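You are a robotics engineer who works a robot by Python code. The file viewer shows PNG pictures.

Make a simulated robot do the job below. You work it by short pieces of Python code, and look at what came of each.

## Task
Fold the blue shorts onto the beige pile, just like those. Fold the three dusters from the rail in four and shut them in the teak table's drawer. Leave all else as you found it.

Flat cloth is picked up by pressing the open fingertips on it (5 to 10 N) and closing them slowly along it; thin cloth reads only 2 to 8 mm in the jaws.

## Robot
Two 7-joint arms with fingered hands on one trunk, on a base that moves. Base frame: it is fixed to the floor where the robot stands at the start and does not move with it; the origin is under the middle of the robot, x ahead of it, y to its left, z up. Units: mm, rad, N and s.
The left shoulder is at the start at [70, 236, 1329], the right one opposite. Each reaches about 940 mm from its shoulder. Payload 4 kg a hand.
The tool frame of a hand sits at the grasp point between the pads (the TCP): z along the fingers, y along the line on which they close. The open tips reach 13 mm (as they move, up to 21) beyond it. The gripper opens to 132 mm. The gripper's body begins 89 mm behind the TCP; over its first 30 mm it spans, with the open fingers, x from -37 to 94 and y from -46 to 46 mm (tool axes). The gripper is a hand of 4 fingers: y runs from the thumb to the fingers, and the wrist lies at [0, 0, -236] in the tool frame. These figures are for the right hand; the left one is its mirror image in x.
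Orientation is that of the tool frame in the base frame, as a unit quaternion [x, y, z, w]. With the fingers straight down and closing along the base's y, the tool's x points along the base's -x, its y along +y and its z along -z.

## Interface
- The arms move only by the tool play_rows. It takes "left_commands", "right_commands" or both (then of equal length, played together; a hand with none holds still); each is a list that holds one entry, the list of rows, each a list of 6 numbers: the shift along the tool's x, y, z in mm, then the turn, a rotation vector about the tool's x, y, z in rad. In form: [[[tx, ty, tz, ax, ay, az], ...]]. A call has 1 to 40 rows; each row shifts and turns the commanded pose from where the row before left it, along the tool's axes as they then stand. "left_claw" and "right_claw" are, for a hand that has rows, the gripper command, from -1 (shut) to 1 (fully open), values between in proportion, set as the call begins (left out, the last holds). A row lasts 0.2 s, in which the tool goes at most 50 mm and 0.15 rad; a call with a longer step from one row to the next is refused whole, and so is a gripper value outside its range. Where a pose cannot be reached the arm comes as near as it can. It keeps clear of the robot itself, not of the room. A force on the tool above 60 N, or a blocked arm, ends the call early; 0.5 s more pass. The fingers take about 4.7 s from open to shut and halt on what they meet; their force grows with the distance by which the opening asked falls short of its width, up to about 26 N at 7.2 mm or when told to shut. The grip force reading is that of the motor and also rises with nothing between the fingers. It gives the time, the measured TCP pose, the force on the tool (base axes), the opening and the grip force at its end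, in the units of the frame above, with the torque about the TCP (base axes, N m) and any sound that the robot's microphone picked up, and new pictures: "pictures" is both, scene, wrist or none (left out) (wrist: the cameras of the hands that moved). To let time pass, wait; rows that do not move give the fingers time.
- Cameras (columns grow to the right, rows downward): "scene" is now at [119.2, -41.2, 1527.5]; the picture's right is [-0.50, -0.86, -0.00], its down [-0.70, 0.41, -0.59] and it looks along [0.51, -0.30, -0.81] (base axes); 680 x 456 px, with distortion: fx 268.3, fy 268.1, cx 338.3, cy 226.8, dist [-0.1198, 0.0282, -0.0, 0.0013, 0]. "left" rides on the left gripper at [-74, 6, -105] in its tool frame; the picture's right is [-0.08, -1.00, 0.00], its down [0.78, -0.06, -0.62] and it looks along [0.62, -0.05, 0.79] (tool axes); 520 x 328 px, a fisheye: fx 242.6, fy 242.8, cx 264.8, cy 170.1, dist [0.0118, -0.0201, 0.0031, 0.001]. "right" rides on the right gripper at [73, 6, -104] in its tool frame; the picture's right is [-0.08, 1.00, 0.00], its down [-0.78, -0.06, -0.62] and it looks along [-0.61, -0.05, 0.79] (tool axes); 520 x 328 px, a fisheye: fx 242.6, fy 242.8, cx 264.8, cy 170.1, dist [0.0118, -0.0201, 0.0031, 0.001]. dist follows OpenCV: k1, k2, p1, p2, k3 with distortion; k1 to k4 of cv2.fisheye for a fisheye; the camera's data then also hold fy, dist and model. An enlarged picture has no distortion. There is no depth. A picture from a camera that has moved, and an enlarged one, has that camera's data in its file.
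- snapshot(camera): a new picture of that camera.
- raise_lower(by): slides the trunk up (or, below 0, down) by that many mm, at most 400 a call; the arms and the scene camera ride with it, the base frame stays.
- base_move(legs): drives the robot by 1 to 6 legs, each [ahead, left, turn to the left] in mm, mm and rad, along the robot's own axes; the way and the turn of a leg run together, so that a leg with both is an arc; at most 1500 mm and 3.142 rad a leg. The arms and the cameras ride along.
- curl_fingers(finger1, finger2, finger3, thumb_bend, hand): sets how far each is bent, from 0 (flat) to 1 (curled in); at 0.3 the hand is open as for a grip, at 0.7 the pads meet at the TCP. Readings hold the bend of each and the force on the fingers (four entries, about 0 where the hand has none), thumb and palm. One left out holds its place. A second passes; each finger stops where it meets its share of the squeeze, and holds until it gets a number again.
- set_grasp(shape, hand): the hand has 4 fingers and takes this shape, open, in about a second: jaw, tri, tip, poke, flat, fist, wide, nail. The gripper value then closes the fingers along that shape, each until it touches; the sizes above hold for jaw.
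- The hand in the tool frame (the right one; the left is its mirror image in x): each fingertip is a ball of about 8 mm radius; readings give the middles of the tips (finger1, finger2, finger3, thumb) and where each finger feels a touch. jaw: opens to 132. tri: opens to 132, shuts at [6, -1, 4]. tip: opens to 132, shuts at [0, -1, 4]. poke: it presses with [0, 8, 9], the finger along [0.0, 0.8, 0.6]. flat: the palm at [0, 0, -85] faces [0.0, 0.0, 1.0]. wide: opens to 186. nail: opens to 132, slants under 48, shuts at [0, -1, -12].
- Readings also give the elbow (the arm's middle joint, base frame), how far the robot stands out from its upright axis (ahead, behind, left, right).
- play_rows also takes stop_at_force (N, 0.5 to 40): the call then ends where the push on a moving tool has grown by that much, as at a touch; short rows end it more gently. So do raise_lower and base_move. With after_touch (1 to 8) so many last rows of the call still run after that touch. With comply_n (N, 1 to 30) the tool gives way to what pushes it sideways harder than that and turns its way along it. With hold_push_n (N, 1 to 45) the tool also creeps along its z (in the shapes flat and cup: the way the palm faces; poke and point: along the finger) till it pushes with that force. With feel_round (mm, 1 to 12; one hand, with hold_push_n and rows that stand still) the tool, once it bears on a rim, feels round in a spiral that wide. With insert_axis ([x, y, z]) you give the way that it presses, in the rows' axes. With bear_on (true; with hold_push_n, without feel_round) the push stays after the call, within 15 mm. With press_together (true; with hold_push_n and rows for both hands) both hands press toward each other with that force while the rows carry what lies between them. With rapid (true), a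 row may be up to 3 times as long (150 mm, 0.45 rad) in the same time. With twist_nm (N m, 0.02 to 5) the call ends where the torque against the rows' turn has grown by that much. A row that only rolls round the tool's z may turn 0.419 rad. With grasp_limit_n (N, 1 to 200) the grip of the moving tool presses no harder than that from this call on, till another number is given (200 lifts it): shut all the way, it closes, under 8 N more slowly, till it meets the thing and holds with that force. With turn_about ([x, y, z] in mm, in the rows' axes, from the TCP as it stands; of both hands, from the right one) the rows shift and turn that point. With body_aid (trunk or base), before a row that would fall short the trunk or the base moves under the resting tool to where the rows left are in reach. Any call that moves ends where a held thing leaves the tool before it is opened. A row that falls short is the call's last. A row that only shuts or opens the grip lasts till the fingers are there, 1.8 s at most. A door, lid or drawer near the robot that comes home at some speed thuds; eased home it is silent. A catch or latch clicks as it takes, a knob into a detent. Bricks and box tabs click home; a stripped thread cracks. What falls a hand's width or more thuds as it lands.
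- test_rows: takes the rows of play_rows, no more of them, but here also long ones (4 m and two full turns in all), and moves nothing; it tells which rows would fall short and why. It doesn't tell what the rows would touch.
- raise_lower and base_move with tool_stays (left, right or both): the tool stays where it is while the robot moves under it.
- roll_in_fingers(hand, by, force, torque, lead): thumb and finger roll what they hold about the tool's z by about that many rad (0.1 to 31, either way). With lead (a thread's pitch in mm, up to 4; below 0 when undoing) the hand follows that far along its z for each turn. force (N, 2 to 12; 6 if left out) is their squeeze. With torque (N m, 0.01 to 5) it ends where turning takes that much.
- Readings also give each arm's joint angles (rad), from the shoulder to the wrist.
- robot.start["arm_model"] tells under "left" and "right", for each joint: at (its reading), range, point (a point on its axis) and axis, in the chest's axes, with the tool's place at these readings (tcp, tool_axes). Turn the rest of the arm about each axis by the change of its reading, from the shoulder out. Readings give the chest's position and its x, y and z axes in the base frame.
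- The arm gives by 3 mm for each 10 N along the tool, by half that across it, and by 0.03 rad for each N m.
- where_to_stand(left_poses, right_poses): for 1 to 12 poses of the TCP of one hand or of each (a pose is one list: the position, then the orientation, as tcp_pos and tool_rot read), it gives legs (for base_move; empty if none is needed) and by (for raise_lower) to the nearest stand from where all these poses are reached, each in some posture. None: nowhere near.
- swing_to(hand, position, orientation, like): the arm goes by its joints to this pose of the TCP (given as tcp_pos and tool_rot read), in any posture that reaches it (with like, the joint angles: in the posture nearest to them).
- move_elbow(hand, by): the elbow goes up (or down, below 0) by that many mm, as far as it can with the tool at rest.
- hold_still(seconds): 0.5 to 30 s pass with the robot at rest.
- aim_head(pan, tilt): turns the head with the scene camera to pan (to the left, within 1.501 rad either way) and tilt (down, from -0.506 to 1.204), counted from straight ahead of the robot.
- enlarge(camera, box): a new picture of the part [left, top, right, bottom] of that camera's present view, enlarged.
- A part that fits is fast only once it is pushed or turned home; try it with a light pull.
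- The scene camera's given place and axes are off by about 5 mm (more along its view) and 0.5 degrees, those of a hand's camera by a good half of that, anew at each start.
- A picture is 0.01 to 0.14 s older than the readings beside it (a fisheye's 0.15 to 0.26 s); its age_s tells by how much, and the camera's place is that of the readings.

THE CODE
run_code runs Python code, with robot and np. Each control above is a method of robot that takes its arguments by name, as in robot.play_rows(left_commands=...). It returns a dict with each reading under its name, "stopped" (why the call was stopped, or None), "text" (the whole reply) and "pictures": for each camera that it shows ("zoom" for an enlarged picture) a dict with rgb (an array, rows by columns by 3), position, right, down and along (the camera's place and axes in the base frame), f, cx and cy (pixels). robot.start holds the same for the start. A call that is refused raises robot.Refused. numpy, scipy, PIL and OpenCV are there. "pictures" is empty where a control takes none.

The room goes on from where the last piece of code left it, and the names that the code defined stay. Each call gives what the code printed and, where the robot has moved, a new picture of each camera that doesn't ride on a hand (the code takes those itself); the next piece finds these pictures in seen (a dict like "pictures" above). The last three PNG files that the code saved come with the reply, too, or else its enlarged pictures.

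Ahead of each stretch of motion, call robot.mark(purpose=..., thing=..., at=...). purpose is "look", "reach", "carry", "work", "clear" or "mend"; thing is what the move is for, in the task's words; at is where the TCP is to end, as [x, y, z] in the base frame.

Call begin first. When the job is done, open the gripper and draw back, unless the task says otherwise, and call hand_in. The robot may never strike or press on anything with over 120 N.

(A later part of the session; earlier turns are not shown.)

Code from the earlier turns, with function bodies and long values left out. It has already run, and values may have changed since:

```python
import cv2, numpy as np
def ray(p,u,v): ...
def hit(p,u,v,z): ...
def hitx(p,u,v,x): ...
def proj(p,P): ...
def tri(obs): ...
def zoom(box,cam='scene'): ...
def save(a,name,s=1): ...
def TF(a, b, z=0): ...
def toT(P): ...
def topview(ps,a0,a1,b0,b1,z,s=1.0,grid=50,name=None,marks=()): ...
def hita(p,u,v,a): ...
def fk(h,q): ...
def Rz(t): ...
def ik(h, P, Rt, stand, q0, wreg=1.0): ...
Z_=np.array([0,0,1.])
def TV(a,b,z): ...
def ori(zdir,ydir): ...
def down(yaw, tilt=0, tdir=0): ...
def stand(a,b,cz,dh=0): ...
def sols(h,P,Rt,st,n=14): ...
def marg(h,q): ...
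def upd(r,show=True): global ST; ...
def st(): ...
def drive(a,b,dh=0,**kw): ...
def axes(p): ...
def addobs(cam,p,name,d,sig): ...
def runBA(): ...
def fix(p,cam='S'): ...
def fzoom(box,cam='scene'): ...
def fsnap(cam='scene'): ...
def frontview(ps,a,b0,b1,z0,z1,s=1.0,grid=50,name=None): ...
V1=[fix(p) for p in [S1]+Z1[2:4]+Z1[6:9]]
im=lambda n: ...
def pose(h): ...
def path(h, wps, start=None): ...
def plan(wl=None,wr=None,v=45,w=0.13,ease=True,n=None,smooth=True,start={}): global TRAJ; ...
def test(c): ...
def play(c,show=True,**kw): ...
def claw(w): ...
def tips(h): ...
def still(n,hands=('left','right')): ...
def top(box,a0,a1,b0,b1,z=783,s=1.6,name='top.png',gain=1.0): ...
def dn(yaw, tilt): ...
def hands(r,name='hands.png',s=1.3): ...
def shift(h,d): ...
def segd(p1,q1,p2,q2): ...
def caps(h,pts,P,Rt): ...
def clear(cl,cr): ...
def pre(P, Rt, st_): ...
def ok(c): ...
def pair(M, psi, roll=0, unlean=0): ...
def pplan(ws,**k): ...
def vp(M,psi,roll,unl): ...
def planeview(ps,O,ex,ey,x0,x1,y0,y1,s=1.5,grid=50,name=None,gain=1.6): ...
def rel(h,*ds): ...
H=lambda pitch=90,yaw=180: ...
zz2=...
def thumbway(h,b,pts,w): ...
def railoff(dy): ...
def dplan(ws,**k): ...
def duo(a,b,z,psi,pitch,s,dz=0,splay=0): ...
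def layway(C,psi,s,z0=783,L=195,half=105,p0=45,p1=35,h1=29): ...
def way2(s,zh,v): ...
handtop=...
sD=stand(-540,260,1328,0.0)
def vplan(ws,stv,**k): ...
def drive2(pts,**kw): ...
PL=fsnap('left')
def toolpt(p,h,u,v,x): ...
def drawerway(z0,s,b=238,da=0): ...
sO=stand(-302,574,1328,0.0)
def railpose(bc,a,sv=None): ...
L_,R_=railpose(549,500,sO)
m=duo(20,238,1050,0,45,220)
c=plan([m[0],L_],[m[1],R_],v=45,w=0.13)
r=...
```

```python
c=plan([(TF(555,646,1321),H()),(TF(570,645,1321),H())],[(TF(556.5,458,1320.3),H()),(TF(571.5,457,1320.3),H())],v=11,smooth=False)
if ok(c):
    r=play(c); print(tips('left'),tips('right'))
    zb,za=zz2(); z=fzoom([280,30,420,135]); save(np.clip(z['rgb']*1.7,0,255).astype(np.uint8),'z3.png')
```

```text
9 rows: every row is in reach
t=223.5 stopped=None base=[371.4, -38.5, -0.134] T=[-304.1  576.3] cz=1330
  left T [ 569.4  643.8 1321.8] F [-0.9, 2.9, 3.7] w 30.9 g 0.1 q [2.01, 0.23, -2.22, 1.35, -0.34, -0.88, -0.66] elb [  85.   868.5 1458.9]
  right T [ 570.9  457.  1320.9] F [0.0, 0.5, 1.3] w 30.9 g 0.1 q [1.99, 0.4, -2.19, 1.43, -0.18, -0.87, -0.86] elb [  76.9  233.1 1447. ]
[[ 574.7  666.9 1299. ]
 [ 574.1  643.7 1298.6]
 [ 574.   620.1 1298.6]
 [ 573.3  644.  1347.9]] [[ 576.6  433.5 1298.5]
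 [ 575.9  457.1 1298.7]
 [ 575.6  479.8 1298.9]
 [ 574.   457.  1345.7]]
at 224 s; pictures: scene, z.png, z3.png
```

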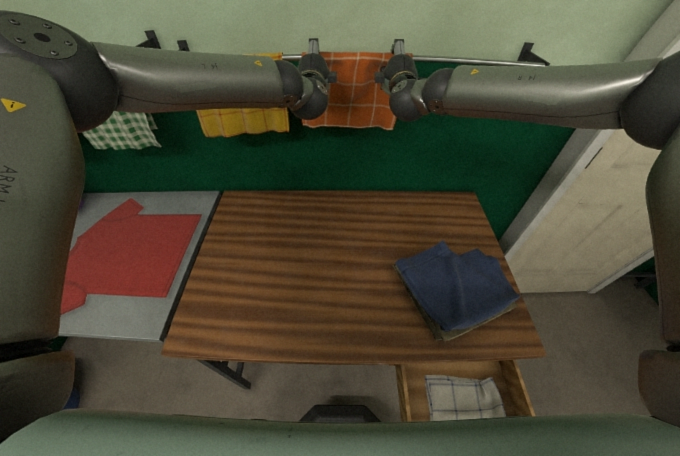

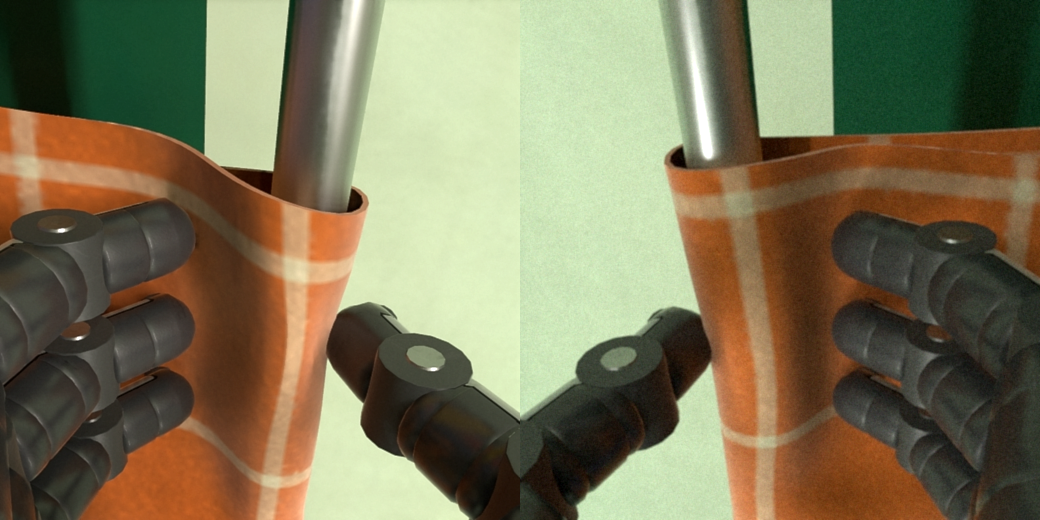

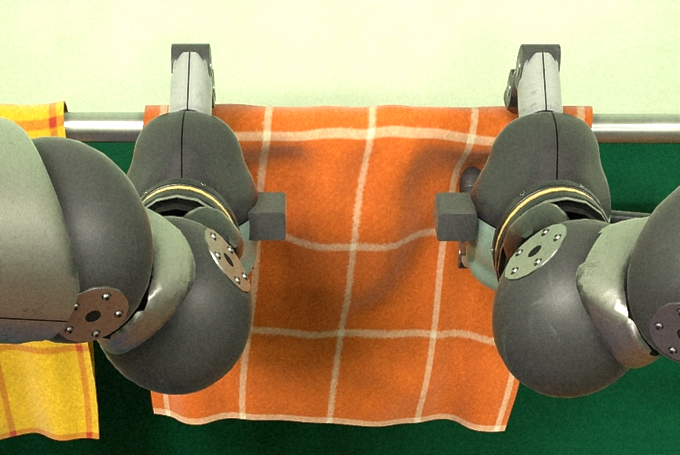

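```python
robot.mark(purpose='carry',thing='orange duster',at=TF(196,498,812).tolist())
def railoff(dy):
    return [[0,-dy/2,-1.1,0,0,0]]*2+[[0,0,-0.8,0,0,0]]+[[0,0,-1.8,0,0,0]]*4+[[0,0,-1.2,0,0,0]]*7+[[0,0,-3,0,0,0]]*2
r=play(dict(left_commands=[railoff(8)],right_commands=[railoff(8)]),left_claw=-1,right_claw=-1,grasp_limit_n=10); print(tips('left'),tips('right'))
_=zz2(); z=fzoom([280,30,420,135]); save(np.clip(z['rgb']*1.7,0,255).astype(np.uint8),'z3.png')
```

```text
t=229.0 stopped=None base=[371.4, -38.5, -0.134] T=[-304.1  576.3] cz=1330
  left T [ 543.7  644.9 1330.5] F [0.0, 2.4, 1.9] w 0.0 g 3.3 q [2.04, 0.28, -2.18, 1.47, -0.4, -0.94, -0.65] elb [  76.7  885.7 1469.9]
  right T [ 545.4  456.8 1329.7] F [0.5, 0.9, 0.2] w 0.6 g 10.1 q [2.02, 0.45, -2.16, 1.55, -0.23, -0.93, -0.85] elb [  67.1  216.6 1455.1]
[[ 548.3  667.3 1328.3]
 [ 549.7  645.9 1321.2]
 [ 548.2  621.7 1325.8]
 [ 547.2  644.1 1335.7]] [[ 548.6  434.1 1328.1]
 [ 551.6  457.1 1319.8]
 [ 549.1  479.2 1328. ]
 [ 547.   456.7 1337.6]]
at 230 s; pictures: scene, z.png, z3.png
```

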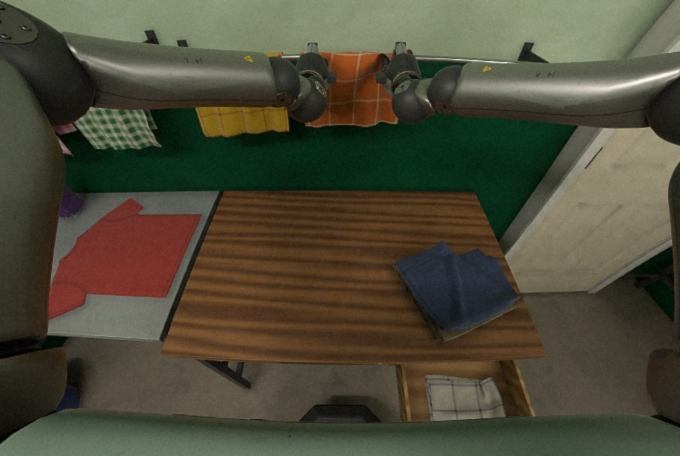

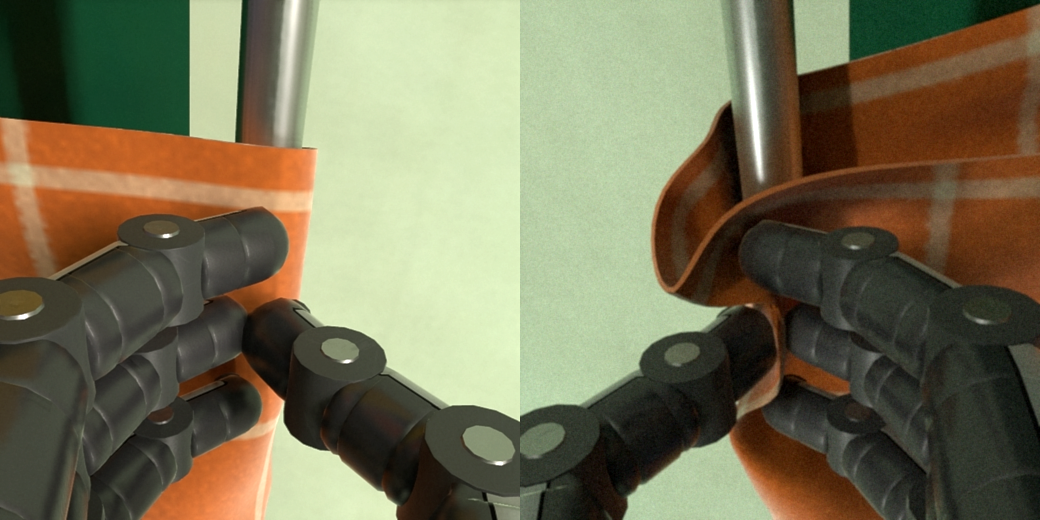

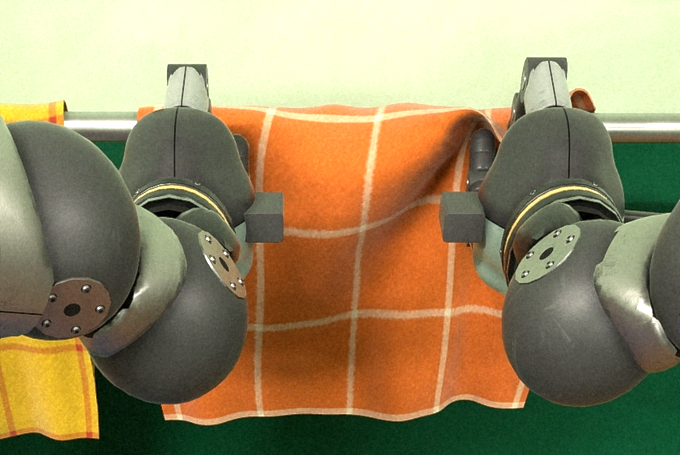

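```python
robot.mark(purpose='mend',thing='orange duster',at=TF(566,645,1321).tolist())
RC={'left':(570.8,1330.5),'right':(572.3,1329.5)}
w0=thumbway('left',645,[(-22,23)],30)
play(plan(w0,None,v=1.0,n=4,ease=False),left_claw=claw(30),show=False)
c=plan(thumbway('left',645,[(-6,23),(7,21.5),(7,14.3),(3.5,15.5),(-0.5,15.8)],30),None,v=5,ease=False,smooth=False)
if ok(c):
    r=play(c); print(tips('left'))
    zb,za=zz2(); z=fzoom([280,30,420,135]); save(np.clip(z['rgb']*1.7,0,255).astype(np.uint8),'z3.png')
```

```text
9 rows: every row is in reach
t=233.9 stopped=None base=[371.4, -38.5, -0.134] T=[-304.1  576.3] cz=1330
  left T [ 565.2  645.3 1321.3] F [0.0, 2.8, 4.8] w 31.8 g 7.5 q [2.01, 0.24, -2.2, 1.37, -0.35, -0.9, -0.68] elb [  84.5  871.8 1459.1]
  right T [ 545.8  457.  1329.7] F [0.9, 0.6, 0.4] w 0.0 g 9.9 q [2.02, 0.45, -2.16, 1.54, -0.23, -0.93, -0.85] elb [  68.   216.9 1455.1]
[[ 569.8  668.4 1298.7]
 [ 570.2  644.4 1300.6]
 [ 569.6  622.3 1299.9]
 [ 567.7  645.2 1347. ]]
at 235 s; pictures: scene, z.png, z3.png
```

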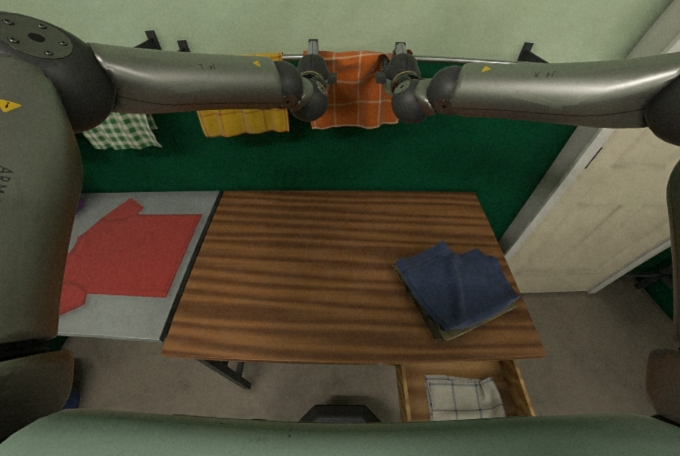

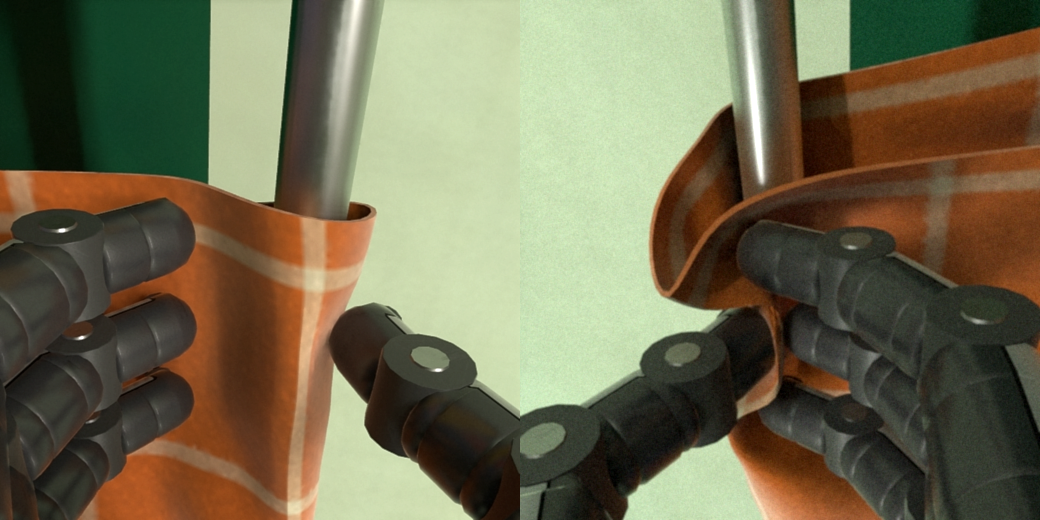

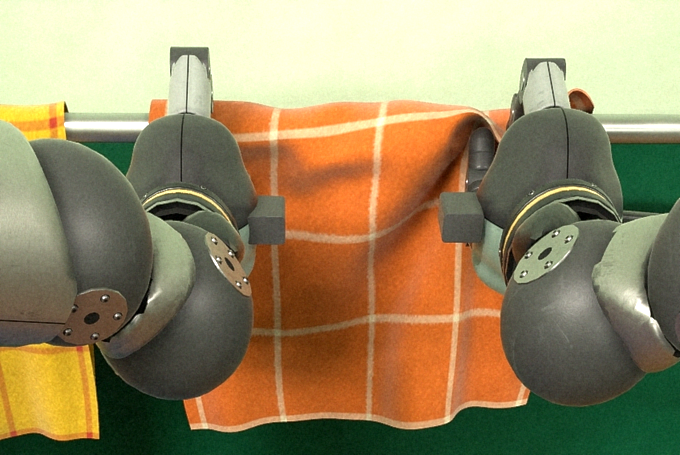

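```python
def railoff(dy):
    return [[0,-dy/2,-0.3,0,0,0]]*2+[[0,0,-0.7,0,0,0]]+[[0,0,-1.6,0,0,0]]*4+[[0,0,-1.1,0,0,0]]*8+[[0,0,-2.5,0,0,0]]*2
r=play(dict(left_commands=[railoff(8.5)]),left_claw=-1,grasp_limit_n=12); print(tips('left'))
_=zz2(); z=fzoom([280,30,420,135]); save(np.clip(z['rgb']*1.7,0,255).astype(np.uint8),'z3.png')
```

```text
t=238.6 stopped=None base=[371.4, -38.5, -0.134] T=[-304.1  576.3] cz=1330
  left T [ 545.1  645.3 1329.4] F [0.5, 2.4, 1.8] w 2.7 g 11.7 q [2.03, 0.28, -2.16, 1.47, -0.41, -0.95, -0.66] elb [  78.6  885.  1466. ]
  right T [ 546.2  457.2 1329.5] F [0.4, 0.7, 0.5] w 0.0 g 9.8 q [2.02, 0.45, -2.16, 1.54, -0.23, -0.93, -0.85] elb [  68.   216.9 1455.1]
[[ 548.9  669.  1325.1]
 [ 551.3  645.5 1318.6]
 [ 547.9  622.7 1325.1]
 [ 546.3  644.8 1336.7]]
at 239 s; pictures: scene, z.png, z3.png
```

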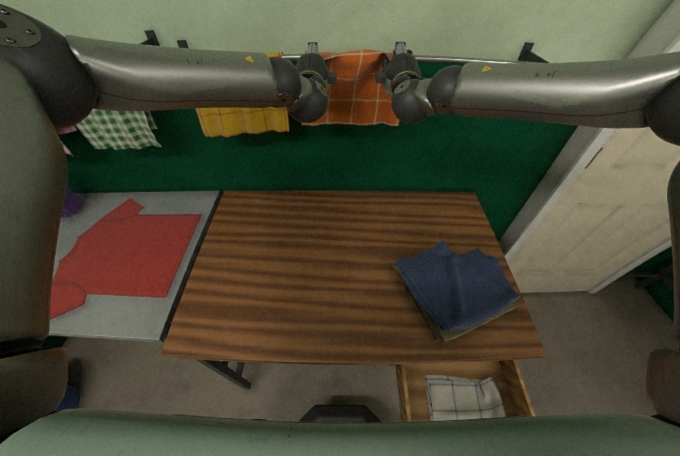

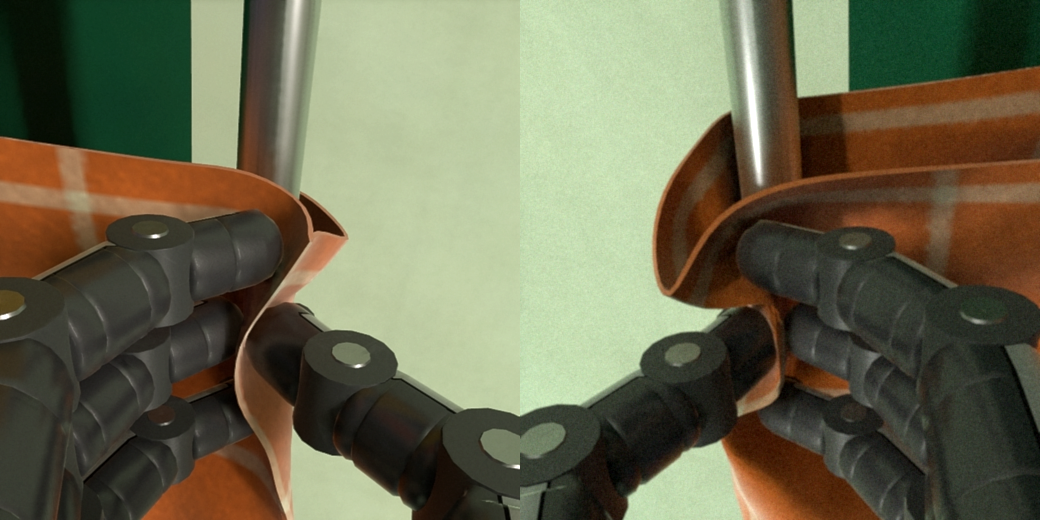

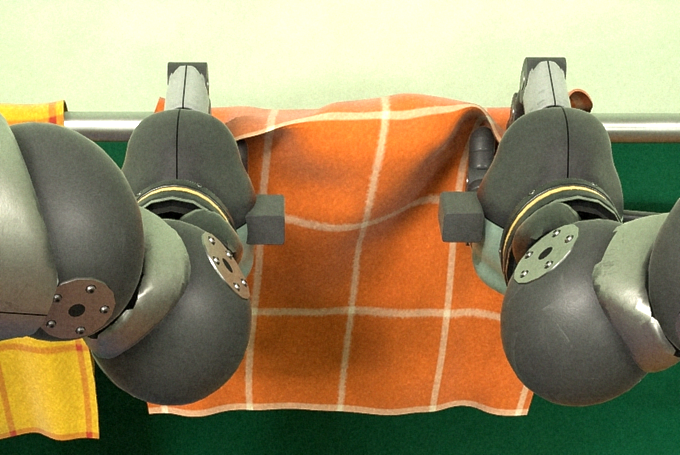

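```python
robot.mark(purpose='carry',thing='orange duster',at=TF(196,498,812).tolist())
ws=[(478,551,1372,0,82,189),(388,555,1385,0,72,190),(335,560,1330,0,62,191)]
c=dplan(ws,v=22,w=0.08)
if ok(c):
    r=play(c,grasp_limit_n=12,pictures='wrist'); hands(r)
    z=fzoom([240,30,450,200]); save(np.clip(z['rgb']*1.7,0,255).astype(np.uint8),'z3.png')
```

```text
14 rows: every row is in reach
t=242.7 stopped=None base=[371.4, -38.5, -0.134] T=[-304.1  576.3] cz=1330
  left T [ 334.6  655.5 1329.2] F [1.0, 1.1, 1.3] w 0.0 g 11.6 q [2.41, 0.38, -1.96, 2.04, -1.23, -0.42, 0.05] elb [  -4.8  917.4 1571. ]
  right T [ 334.4  464.4 1329.7] F [0.8, 0.4, -0.4] w 0.0 g 12.3 q [2.4, 0.51, -1.96, 2.09, -1.23, -0.44, -0.02] elb [  -9.4  199.6 1557.1]
at 243 s; pictures: scene, hands.png, z3.png
```

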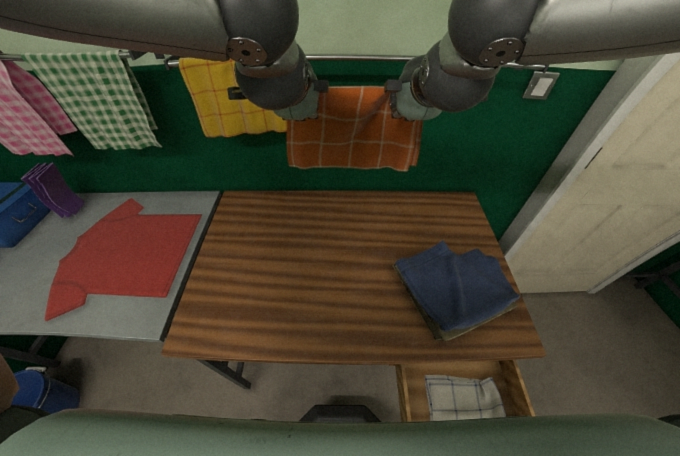

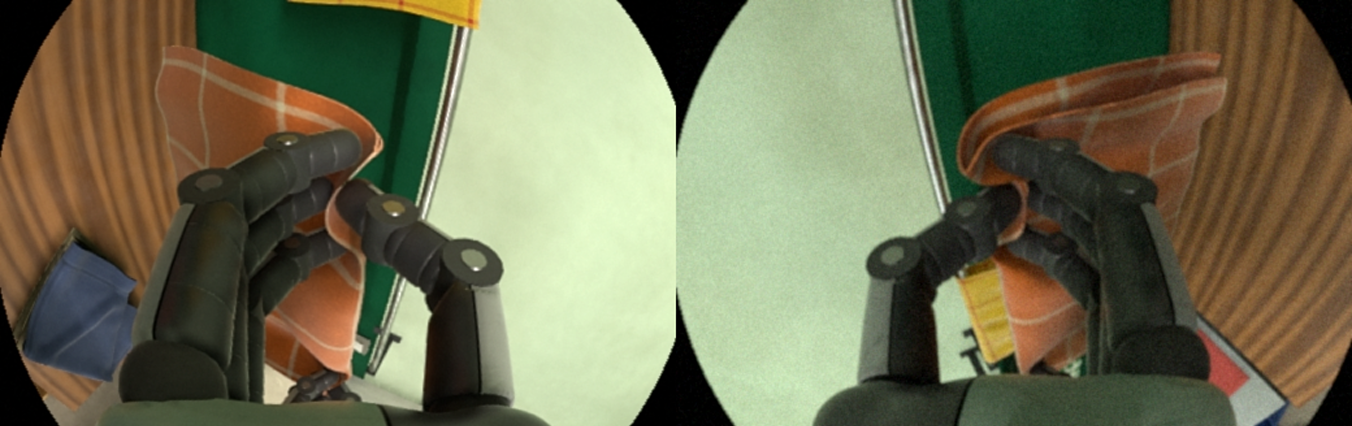

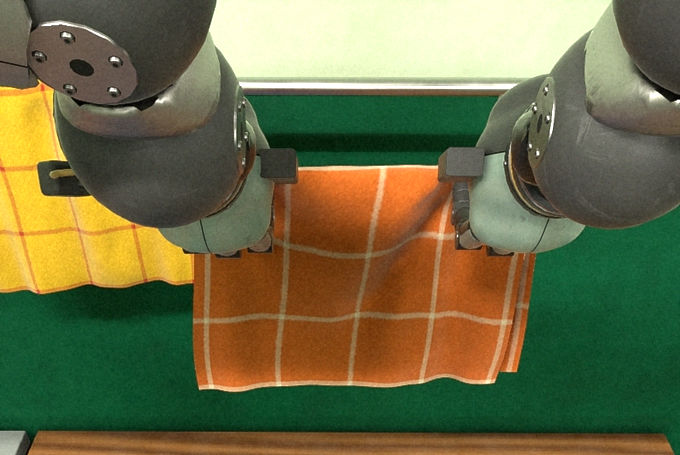

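```python
CO=(226,630); W=layway(CO,40,192,L=199,half=104)
c=dplan([(325,630,1160,22,52,192)]+W[:1],v=32,w=0.1); c2=dplan([(325,630,1160,22,52,192)]+W,v=32,w=0.1)
if ok(c2) and ok(c):
    r=play(c,show=False)
    c=dplan(W[1:],v=18,w=0.08)
    if ok(c):
        r=play(c,pictures='wrist'); hands(r)
```

```text
23 rows: every row is in reach
14 rows: every row is in reach
19 rows: every row is in reach
t=254.2 stopped=None base=[371.4, -38.5, -0.134] T=[-304.1  576.3] cz=1330
  left T [ 93.4 645.2 811.5] F [1.2, 0.0, 0.9] w 0.0 g 12.1 q [1.45, -0.34, -2.42, 1.75, -1.4, -0.43, 1.37] elb [  81.6  680.4 1269. ]
  right T [216.3 496.3 812.8] F [0.5, 0.9, 0.2] w 0.0 g 12.3 q [1.32, 0.67, -2.16, 1.85, -0.22, -0.55, -1.46] elb [  42.5  147.6 1242.2]
at 254 s; pictures: scene, hands.png
```

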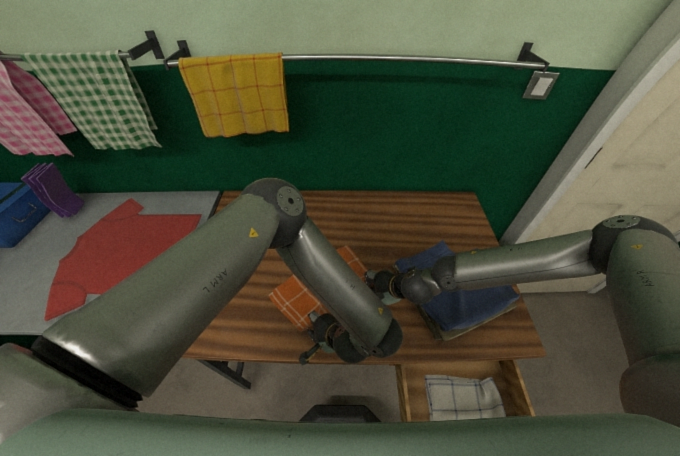

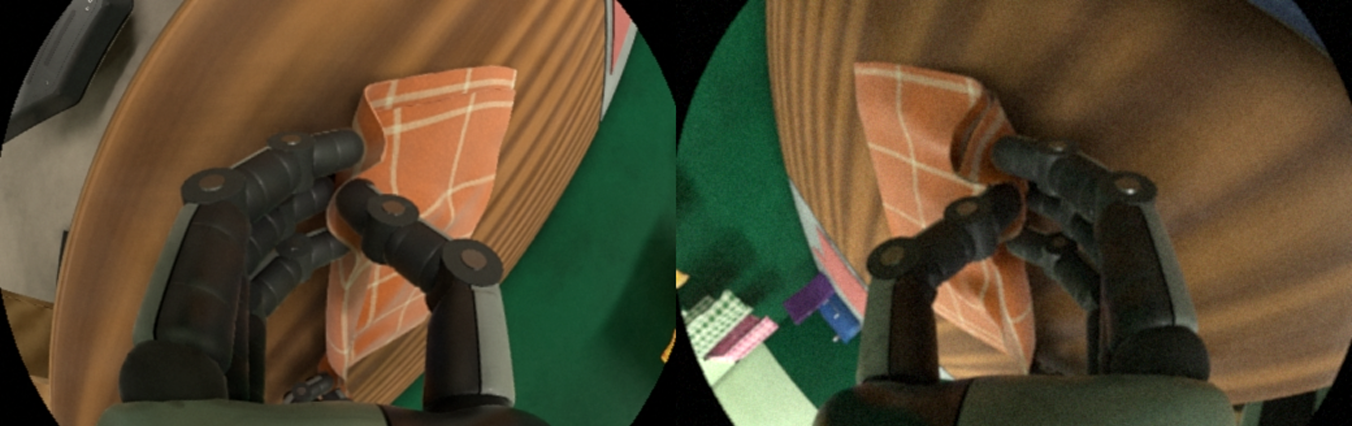

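```python
def release_table(Wend,s):
    n=np.array([np.cos(np.radians(Wend[3])),np.sin(np.radians(Wend[3]))]); q=np.array(Wend[:2])-2.5*n
    c=dplan([(q[0],q[1],811,Wend[3],26,s+2)],v=6,w=0.05,ease=False)
    r=play(c,left_claw=claw(34),right_claw=claw(34),grasp_limit_n=200,show=False,pictures='wrist'); hands(r,'h0.png')
    return q,n
def swing_mid(q,n,s,Mid,psi):
    a=q-30*n; b=q-42*n; m=(q+np.array(Mid))/2
    return [(a[0],a[1],812,psi,25,s+2),(b[0],b[1],852,psi-3,20,s+2),(m[0],m[1],880,psi-45,6,185),(Mid[0],Mid[1],842,psi-90,0,156)]
robot.mark(purpose='clear',thing='orange duster',at=TF(185,467,852).tolist())
q,n=release_table(W[-1],192)
robot.mark(purpose='reach',thing='orange duster',at=TF(165,565,797).tolist())
c=dplan(swing_mid(q,n,192,(221,611),40),v=26,w=0.11)
if ok(c):
    r=play(c,left_claw=claw(46),right_claw=claw(46),pictures='wrist'); hands(r)
    PL=fix(r['pictures']['left'],'L'); PR=fix(r['pictures']['right'],'R')
    handtop(PL,PR,30,410,410,810,786,1.5)
    S_,z_=top([230,200,420,350],30,410,410,810,783,1.6)
```

```text
20 rows: every row is in reach
t=260.3 stopped=None base=[371.4, -38.5, -0.134] T=[-304.1  576.3] cz=1329
  left T [281.3 661.6 841.7] F [0.9, -0.1, 0.0] w 45.6 g 0.0 q [1.58, 0.14, -2.23, 1.25, -0.93, 0.2, -1.27] elb [ 112.4  839.3 1313.1]
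  right T [160.7 561.9 842.2] F [0.3, -0.1, -0.3] w 45.6 g 0.0 q [1.37, 0.2, -1.86, 1.57, -1.24, -0.2, 0.67] elb [ 105.5  301.9 1253.1]
at 260 s; pictures: scene, hands.png, tv.png, top.png
```

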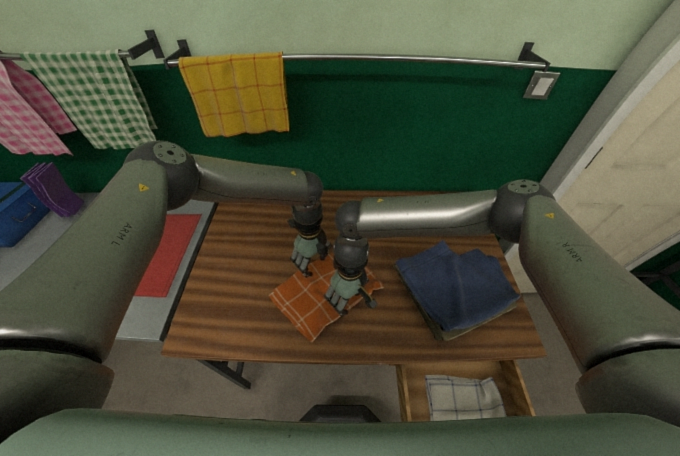

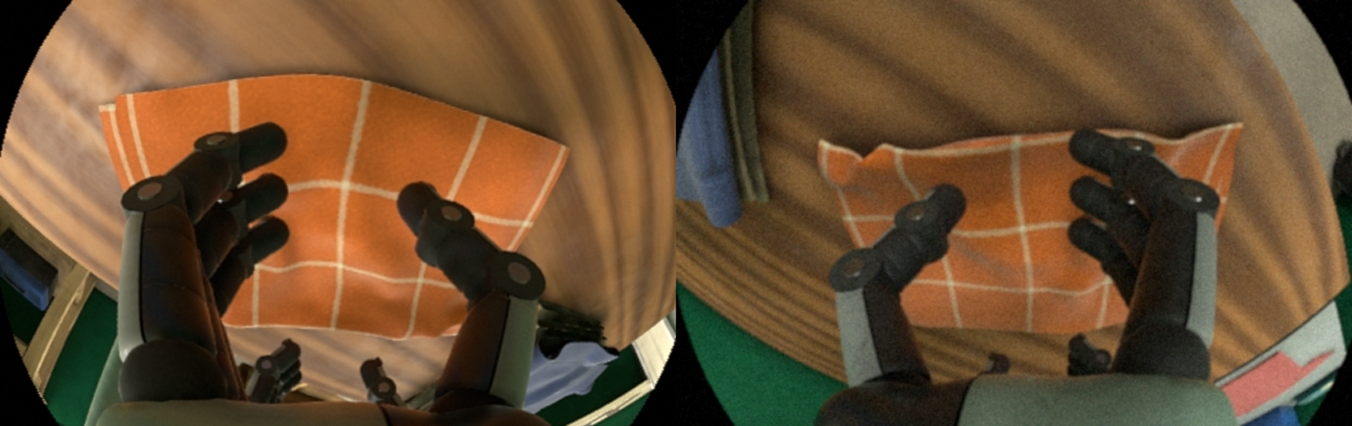

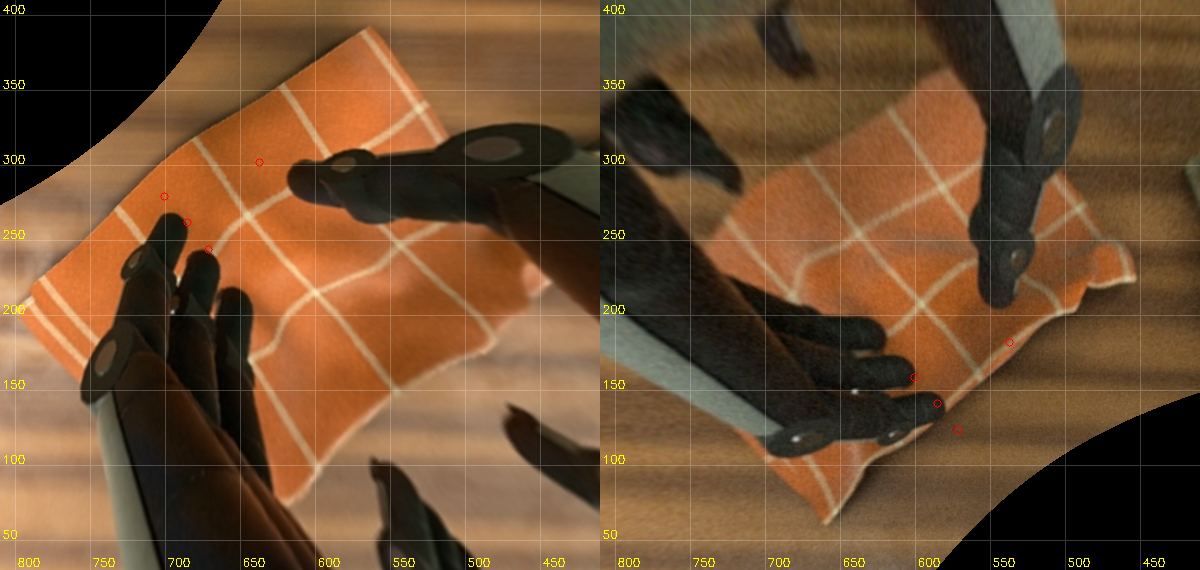

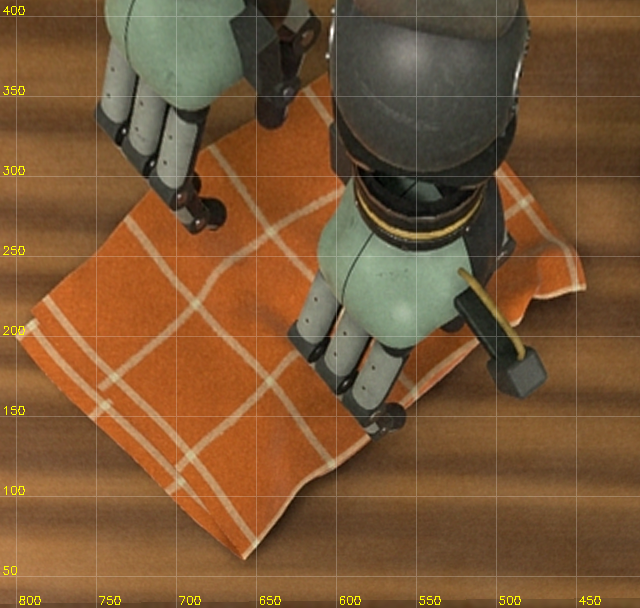

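```python
def midpinch(pl,pr,psi,g=9):
    Rv=down(180+psi,0,0)
    c=plan([(TF(pl[0],pl[1],801),Rv)],[(TF(pr[0],pr[1],799),Rv)],v=15)
    if not ok(c): return None
    play(c,show=False)
    r=play(still(5),hold_push_n=8); print(tips('left')[[1,3]],tips('right')[[1,3]])
    r=play(still(10),hold_push_n=8,left_claw=-1,right_claw=-1,grasp_limit_n=g,pictures='wrist'); hands(r,'h0.png')
    return r
r=midpinch((299.3,674.4),(170.7,567.7),-49.5)
robot.mark(purpose='carry',thing='orange duster',at=TF(-150,160,712).tolist())
nO=TV(np.cos(np.radians(40.5)),np.sin(np.radians(40.5)),0)
c=plan([shift('left',Z_*55-nO*1.5)],[shift('right',Z_*55+nO*1.5)],v=16)
r=play(c,pictures='wrist'); hands(r)
z=fzoom([260,230,400,350]); save(np.clip(z['rgb']*1.7,0,255).astype(np.uint8),'z3.png')
```

```text
6 rows: every row is in reach
t=263.3 stopped=None base=[371.4, -38.5, -0.134] T=[-304.1  576.3] cz=1330
  left T [299.3 674.2 796.7] F [-0.5, 0.7, 8.4] w 46.5 g 0.0 q [1.45, 0.09, -2.23, 1.01, -0.92, 0.22, -1.4] elb [ 109.   821.5 1268.9]
  right T [170.8 568.  795.3] F [-0.6, -1.1, 8.8] w 45.6 g 0.1 q [1.3, 0.16, -1.9, 1.42, -1.14, -0.22, 0.56] elb [  99.3  317.3 1226.1]
[[279.7 697.8 792. ]
 [320.  650.5 793.8]] [[150.9 591.4 790.2]
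 [191.8 543.2 790.4]]
t=268.5 stopped=None base=[371.4, -38.5, -0.134] T=[-304.1  576.3] cz=1330
  left T [299.6 674.6 796.8] F [0.7, 0.5, 8.3] w 1.2 g 8.6 q [1.45, 0.1, -2.23, 1.02, -0.92, 0.22, -1.4] elb [ 108.9  822.7 1270.1]
  right T [171.4 568.7 795.9] F [-0.7, 1.2, 8.2] w 0.9 g 8.9 q [1.3, 0.16, -1.9, 1.42, -1.15, -0.22, 0.56] elb [  99.   318.1 1226.2]
t=270.2 stopped=None base=[371.4, -38.5, -0.134] T=[-304.1  576.3] cz=1329
  left T [298.2 673.4 848.2] F [0.1, -0.2, -0.3] w 0.3 g 8.8 q [1.53, 0.16, -2.13, 1.16, -1.04, 0.18, -1.39] elb [ 111.5  845.3 1300. ]
  right T [172.6 568.6 847.4] F [1.0, 0.5, -0.4] w 0.0 g 8.8 q [1.38, 0.19, -1.84, 1.53, -1.25, -0.19, 0.64] elb [ 106.5  308.2 1253.9]
at 271 s; pictures: scene, h0.png, hands.png, z3.png
```

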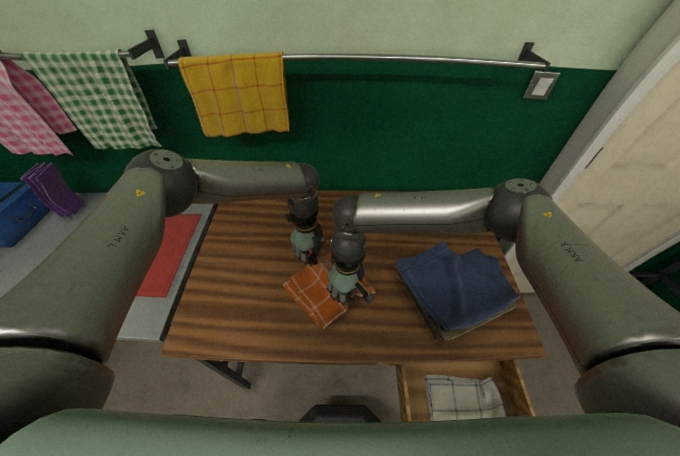

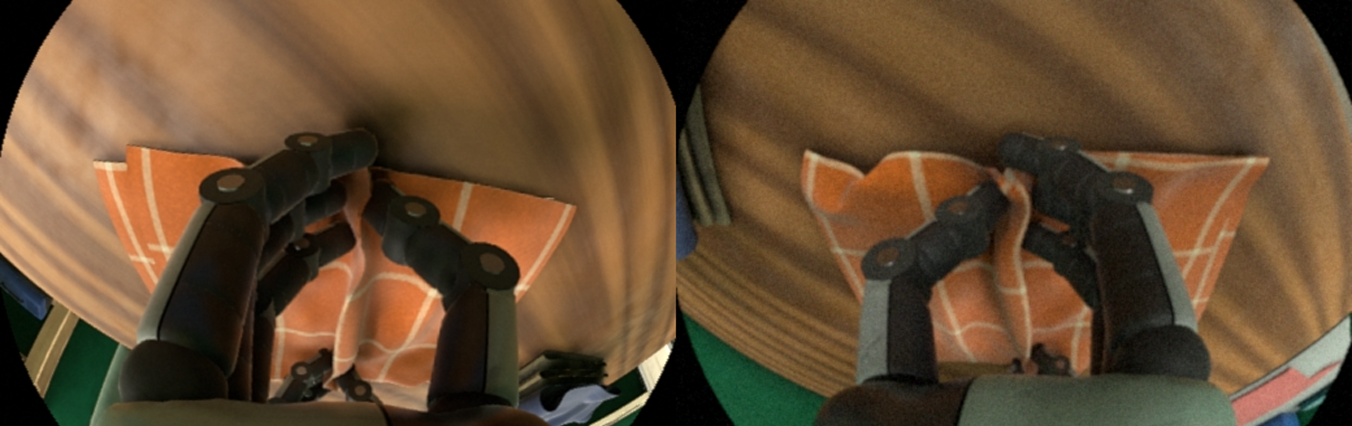

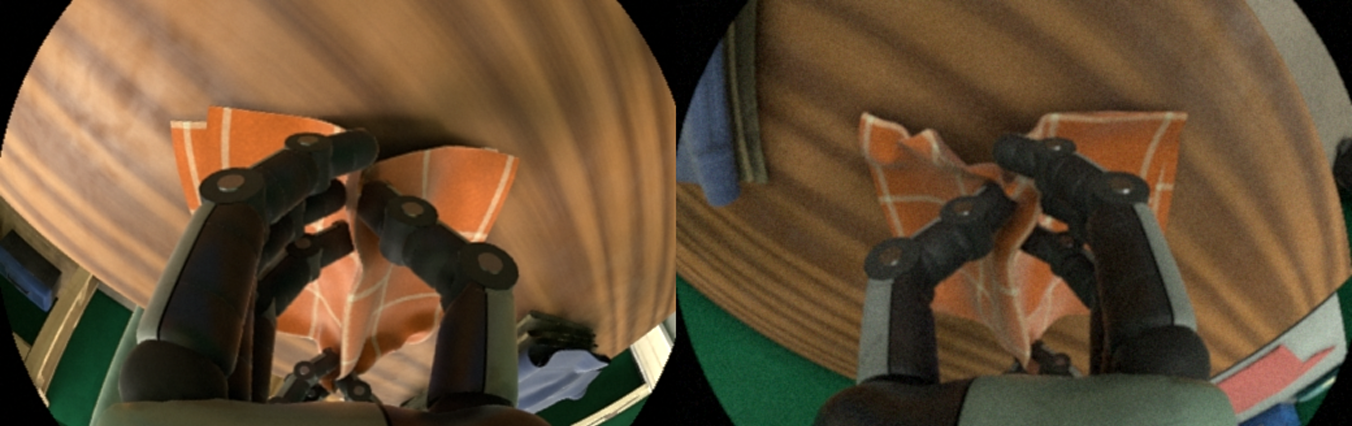

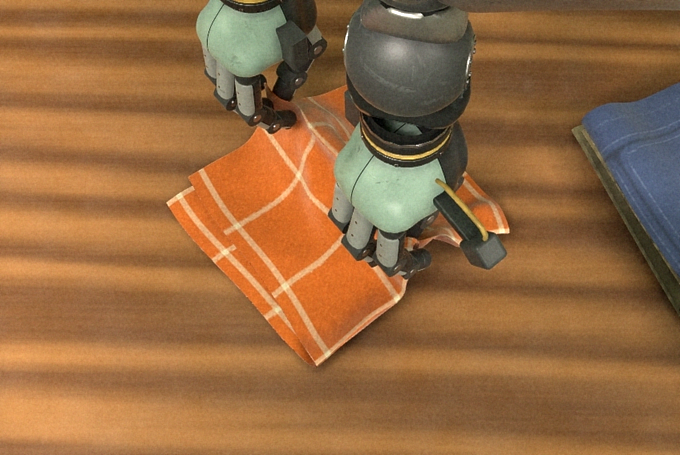

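```python
sO2=162
up=[duo(232,620,915,-46,0,sO2),duo(215,600,950,-25,5,sO2)]
l2,r2=vplan([(-45,234,965,0,12,sO2)],sD); l3,r3=vplan(drawerway(684,sO2,234),sD)
c2=plan([x[0] for x in up]+l2+l3,[x[1] for x in up]+r2+r3,v=45,w=0.13); g=ok(c2)
c=plan([x[0] for x in up]+l2,[x[1] for x in up]+r2,v=24,w=0.09)
if g and ok(c):
    r=play(c,pictures='wrist'); hands(r)
    z=fzoom([260,200,420,350]); save(np.clip(z['rgb']*1.7,0,255).astype(np.uint8),'z3.png')
```

```text
17 rows: every row is in reach
15 rows: every row is in reach
t=274.0 stopped=None base=[371.4, -38.5, -0.134] T=[-304.1  576.3] cz=1329
  left T [190.5 634.8 965. ] F [0.9, -1.0, 0.3] w 0.3 g 8.9 q [1.71, 0.33, -1.91, 1.92, -1.25, -0.19, 0.01] elb [ 101.7  899.3 1365. ]
  right T [191.4 473.3 964.9] F [1.5, 1.3, 0.5] w 0.0 g 8.7 q [1.78, 0.46, -2.01, 2.0, -1.17, -0.18, -0.06] elb [  87.5  215.4 1381.9]
at 275 s; pictures: scene, hands.png, z3.png
```

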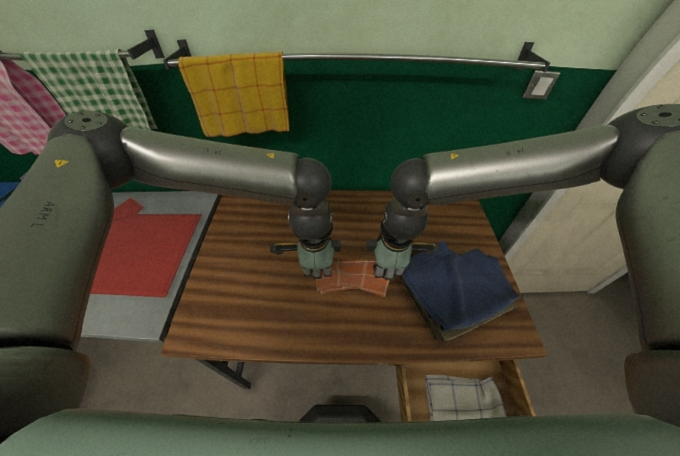

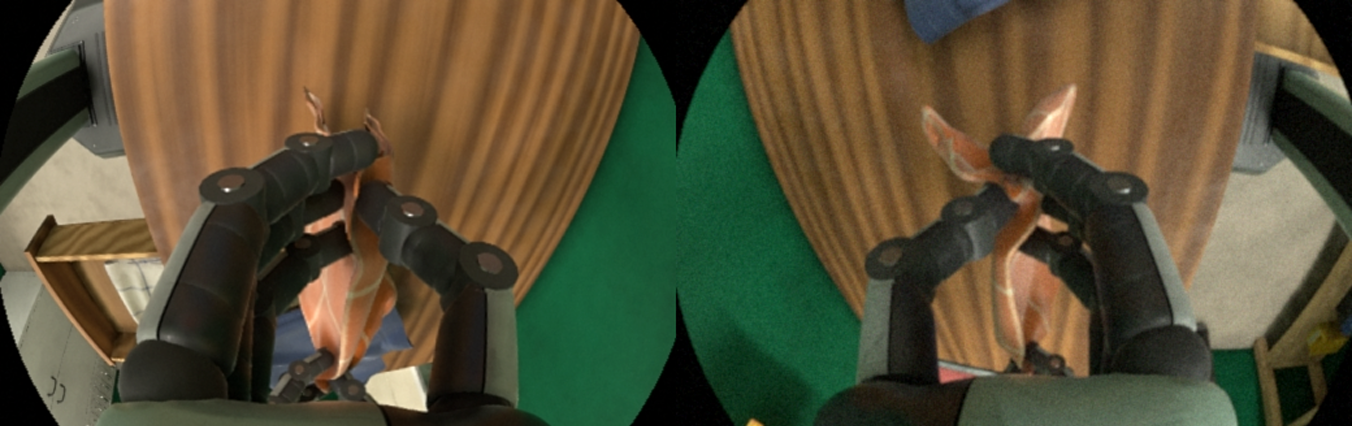

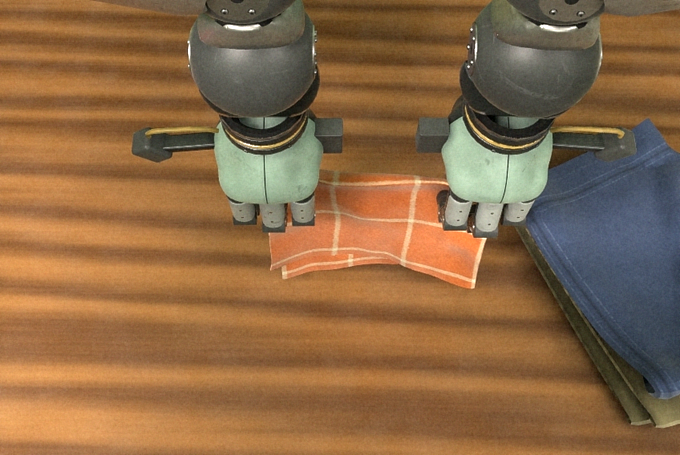

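```python
r=drive2([(-495,485,0),(-540,262,0)])
def drawerway(z0,s,b=238,da=0):
    return [(-50+da,b,z0+225,0,18,s),(-43+da,b,z0+146,0,26,s),(-40+da,b,z0+124,0,28,s),(-80+da,b,z0+108,0,28,s),(-113+da,b,z0+68,0,28,s),(-146+da,b,z0+29,0,27,s)]
WD=drawerway(685,161,236); c=dplan(WD,v=17,w=0.08)
if ok(c):
    r=play(c,pictures='wrist'); hands(r); print(tips('left'),tips('right'))
    z=fzoom([270,260,430,410]); save(np.clip(z['rgb']*1.7,0,255).astype(np.uint8),'z3.png')
```

```text
t=278.3 stopped=None base=[95.4, -321.7, -0.142] T=[-537.3  256.9] cz=1329
  left T [-46.1 307.5 965.3] F [0.9, -1.5, 0.0] w 0.3 g 9.5 q [1.71, 0.33, -1.91, 1.92, -1.25, -0.19, 0.01] elb [-132.4  574.  1365.1]
  right T [-46.2 145.5 964.9] F [1.4, 1.7, -0.3] w 0.0 g 8.5 q [1.78, 0.46, -2.01, 2.01, -1.17, -0.19, -0.06] elb [-152.8 -110.6 1382.1]
20 rows: every row is in reach
t=283.0 stopped=None base=[95.5, -321.6, -0.142] T=[-537.2  257. ] cz=1328
  left T [-146.5  316.5  713.7] F [0.6, -2.2, 0.4] w 0.3 g 9.6 q [1.12, 0.24, -2.23, 1.76, -0.77, -1.03, -0.18] elb [-169.3  549.7 1160.8]
  right T [-146.1  156.4  713.3] F [1.2, 3.0, -0.3] w 0.0 g 9.0 q [1.12, 0.36, -2.25, 1.81, -0.64, -1.04, -0.35] elb [-178.9  -82.  1166. ]
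[[-141.1  340.2  712. ]
 [-149.6  316.   706.5]
 [-143.3  293.5  711.6]
 [-133.7  316.6  717.3]] [[-142.2  133.6  710. ]
 [-155.5  157.3  703. ]
 [-147.   179.6  708.5]
 [-137.9  156.5  714.9]]
at 283 s; pictures: scene, hands.png, z3.png
```

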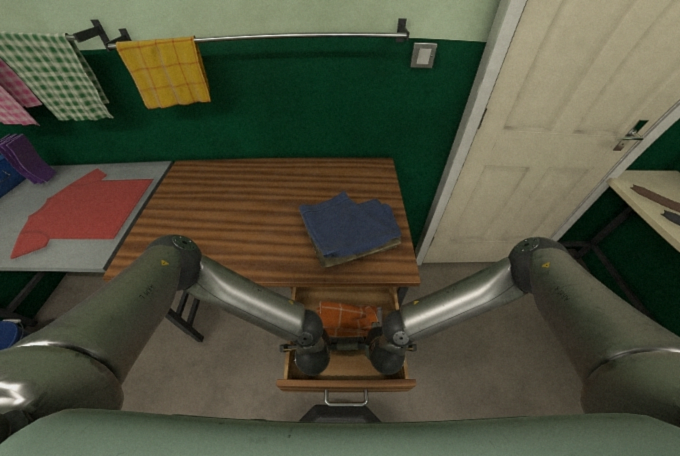

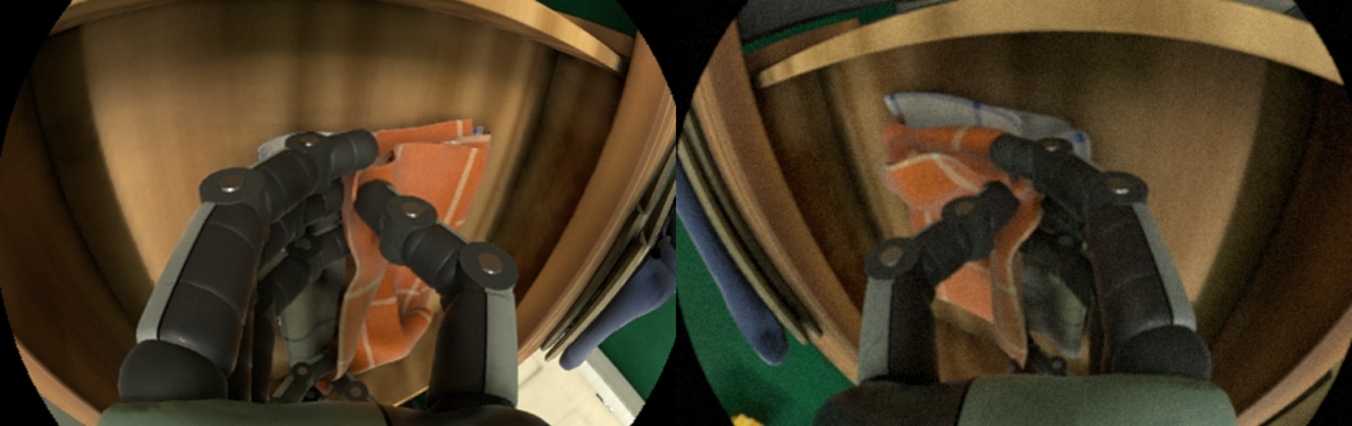

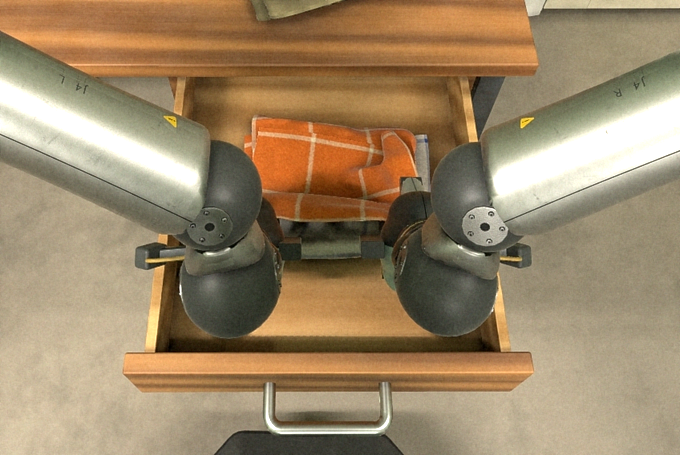

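```python
robot.mark(purpose='clear',thing='orange duster',at=TF(-170,116,810).tolist())
c=dplan([(-150,236,719,0,24,163)],v=6,w=0.05,ease=False)
r=play(c,left_claw=claw(34),right_claw=claw(34),grasp_limit_n=200,pictures='wrist',show=False); hands(r,'h0.png')
c=dplan([(-174,236,723,0,22,165),(-182,236,762,0,18,185),(-170,236,812,0,12,250)],v=18,w=0.08)
if ok(c):
    r=play(c,pictures='wrist'); hands(r)
    S_,z_=top([270,260,430,410],-290,40,50,430,690,2.4)
```

```text
10 rows: every row is in reach
t=286.8 stopped=None base=[95.4, -321.6, -0.142] T=[-537.3  257. ] cz=1329
  left T [-170.3  360.3  812.2] F [0.8, 0.1, 0.2] w 33.6 g 0.1 q [1.27, 0.47, -2.0, 2.07, -1.18, -0.71, -0.0] elb [-163.3  620.2 1221.9]
  right T [-170.   110.6  811.8] F [0.8, 0.4, -0.4] w 35.1 g 0.0 q [1.29, 0.6, -2.04, 2.12, -1.09, -0.73, -0.16] elb [-186.1 -154.8 1231.9]
at 287 s; pictures: scene, h0.png, hands.png, top.png
```

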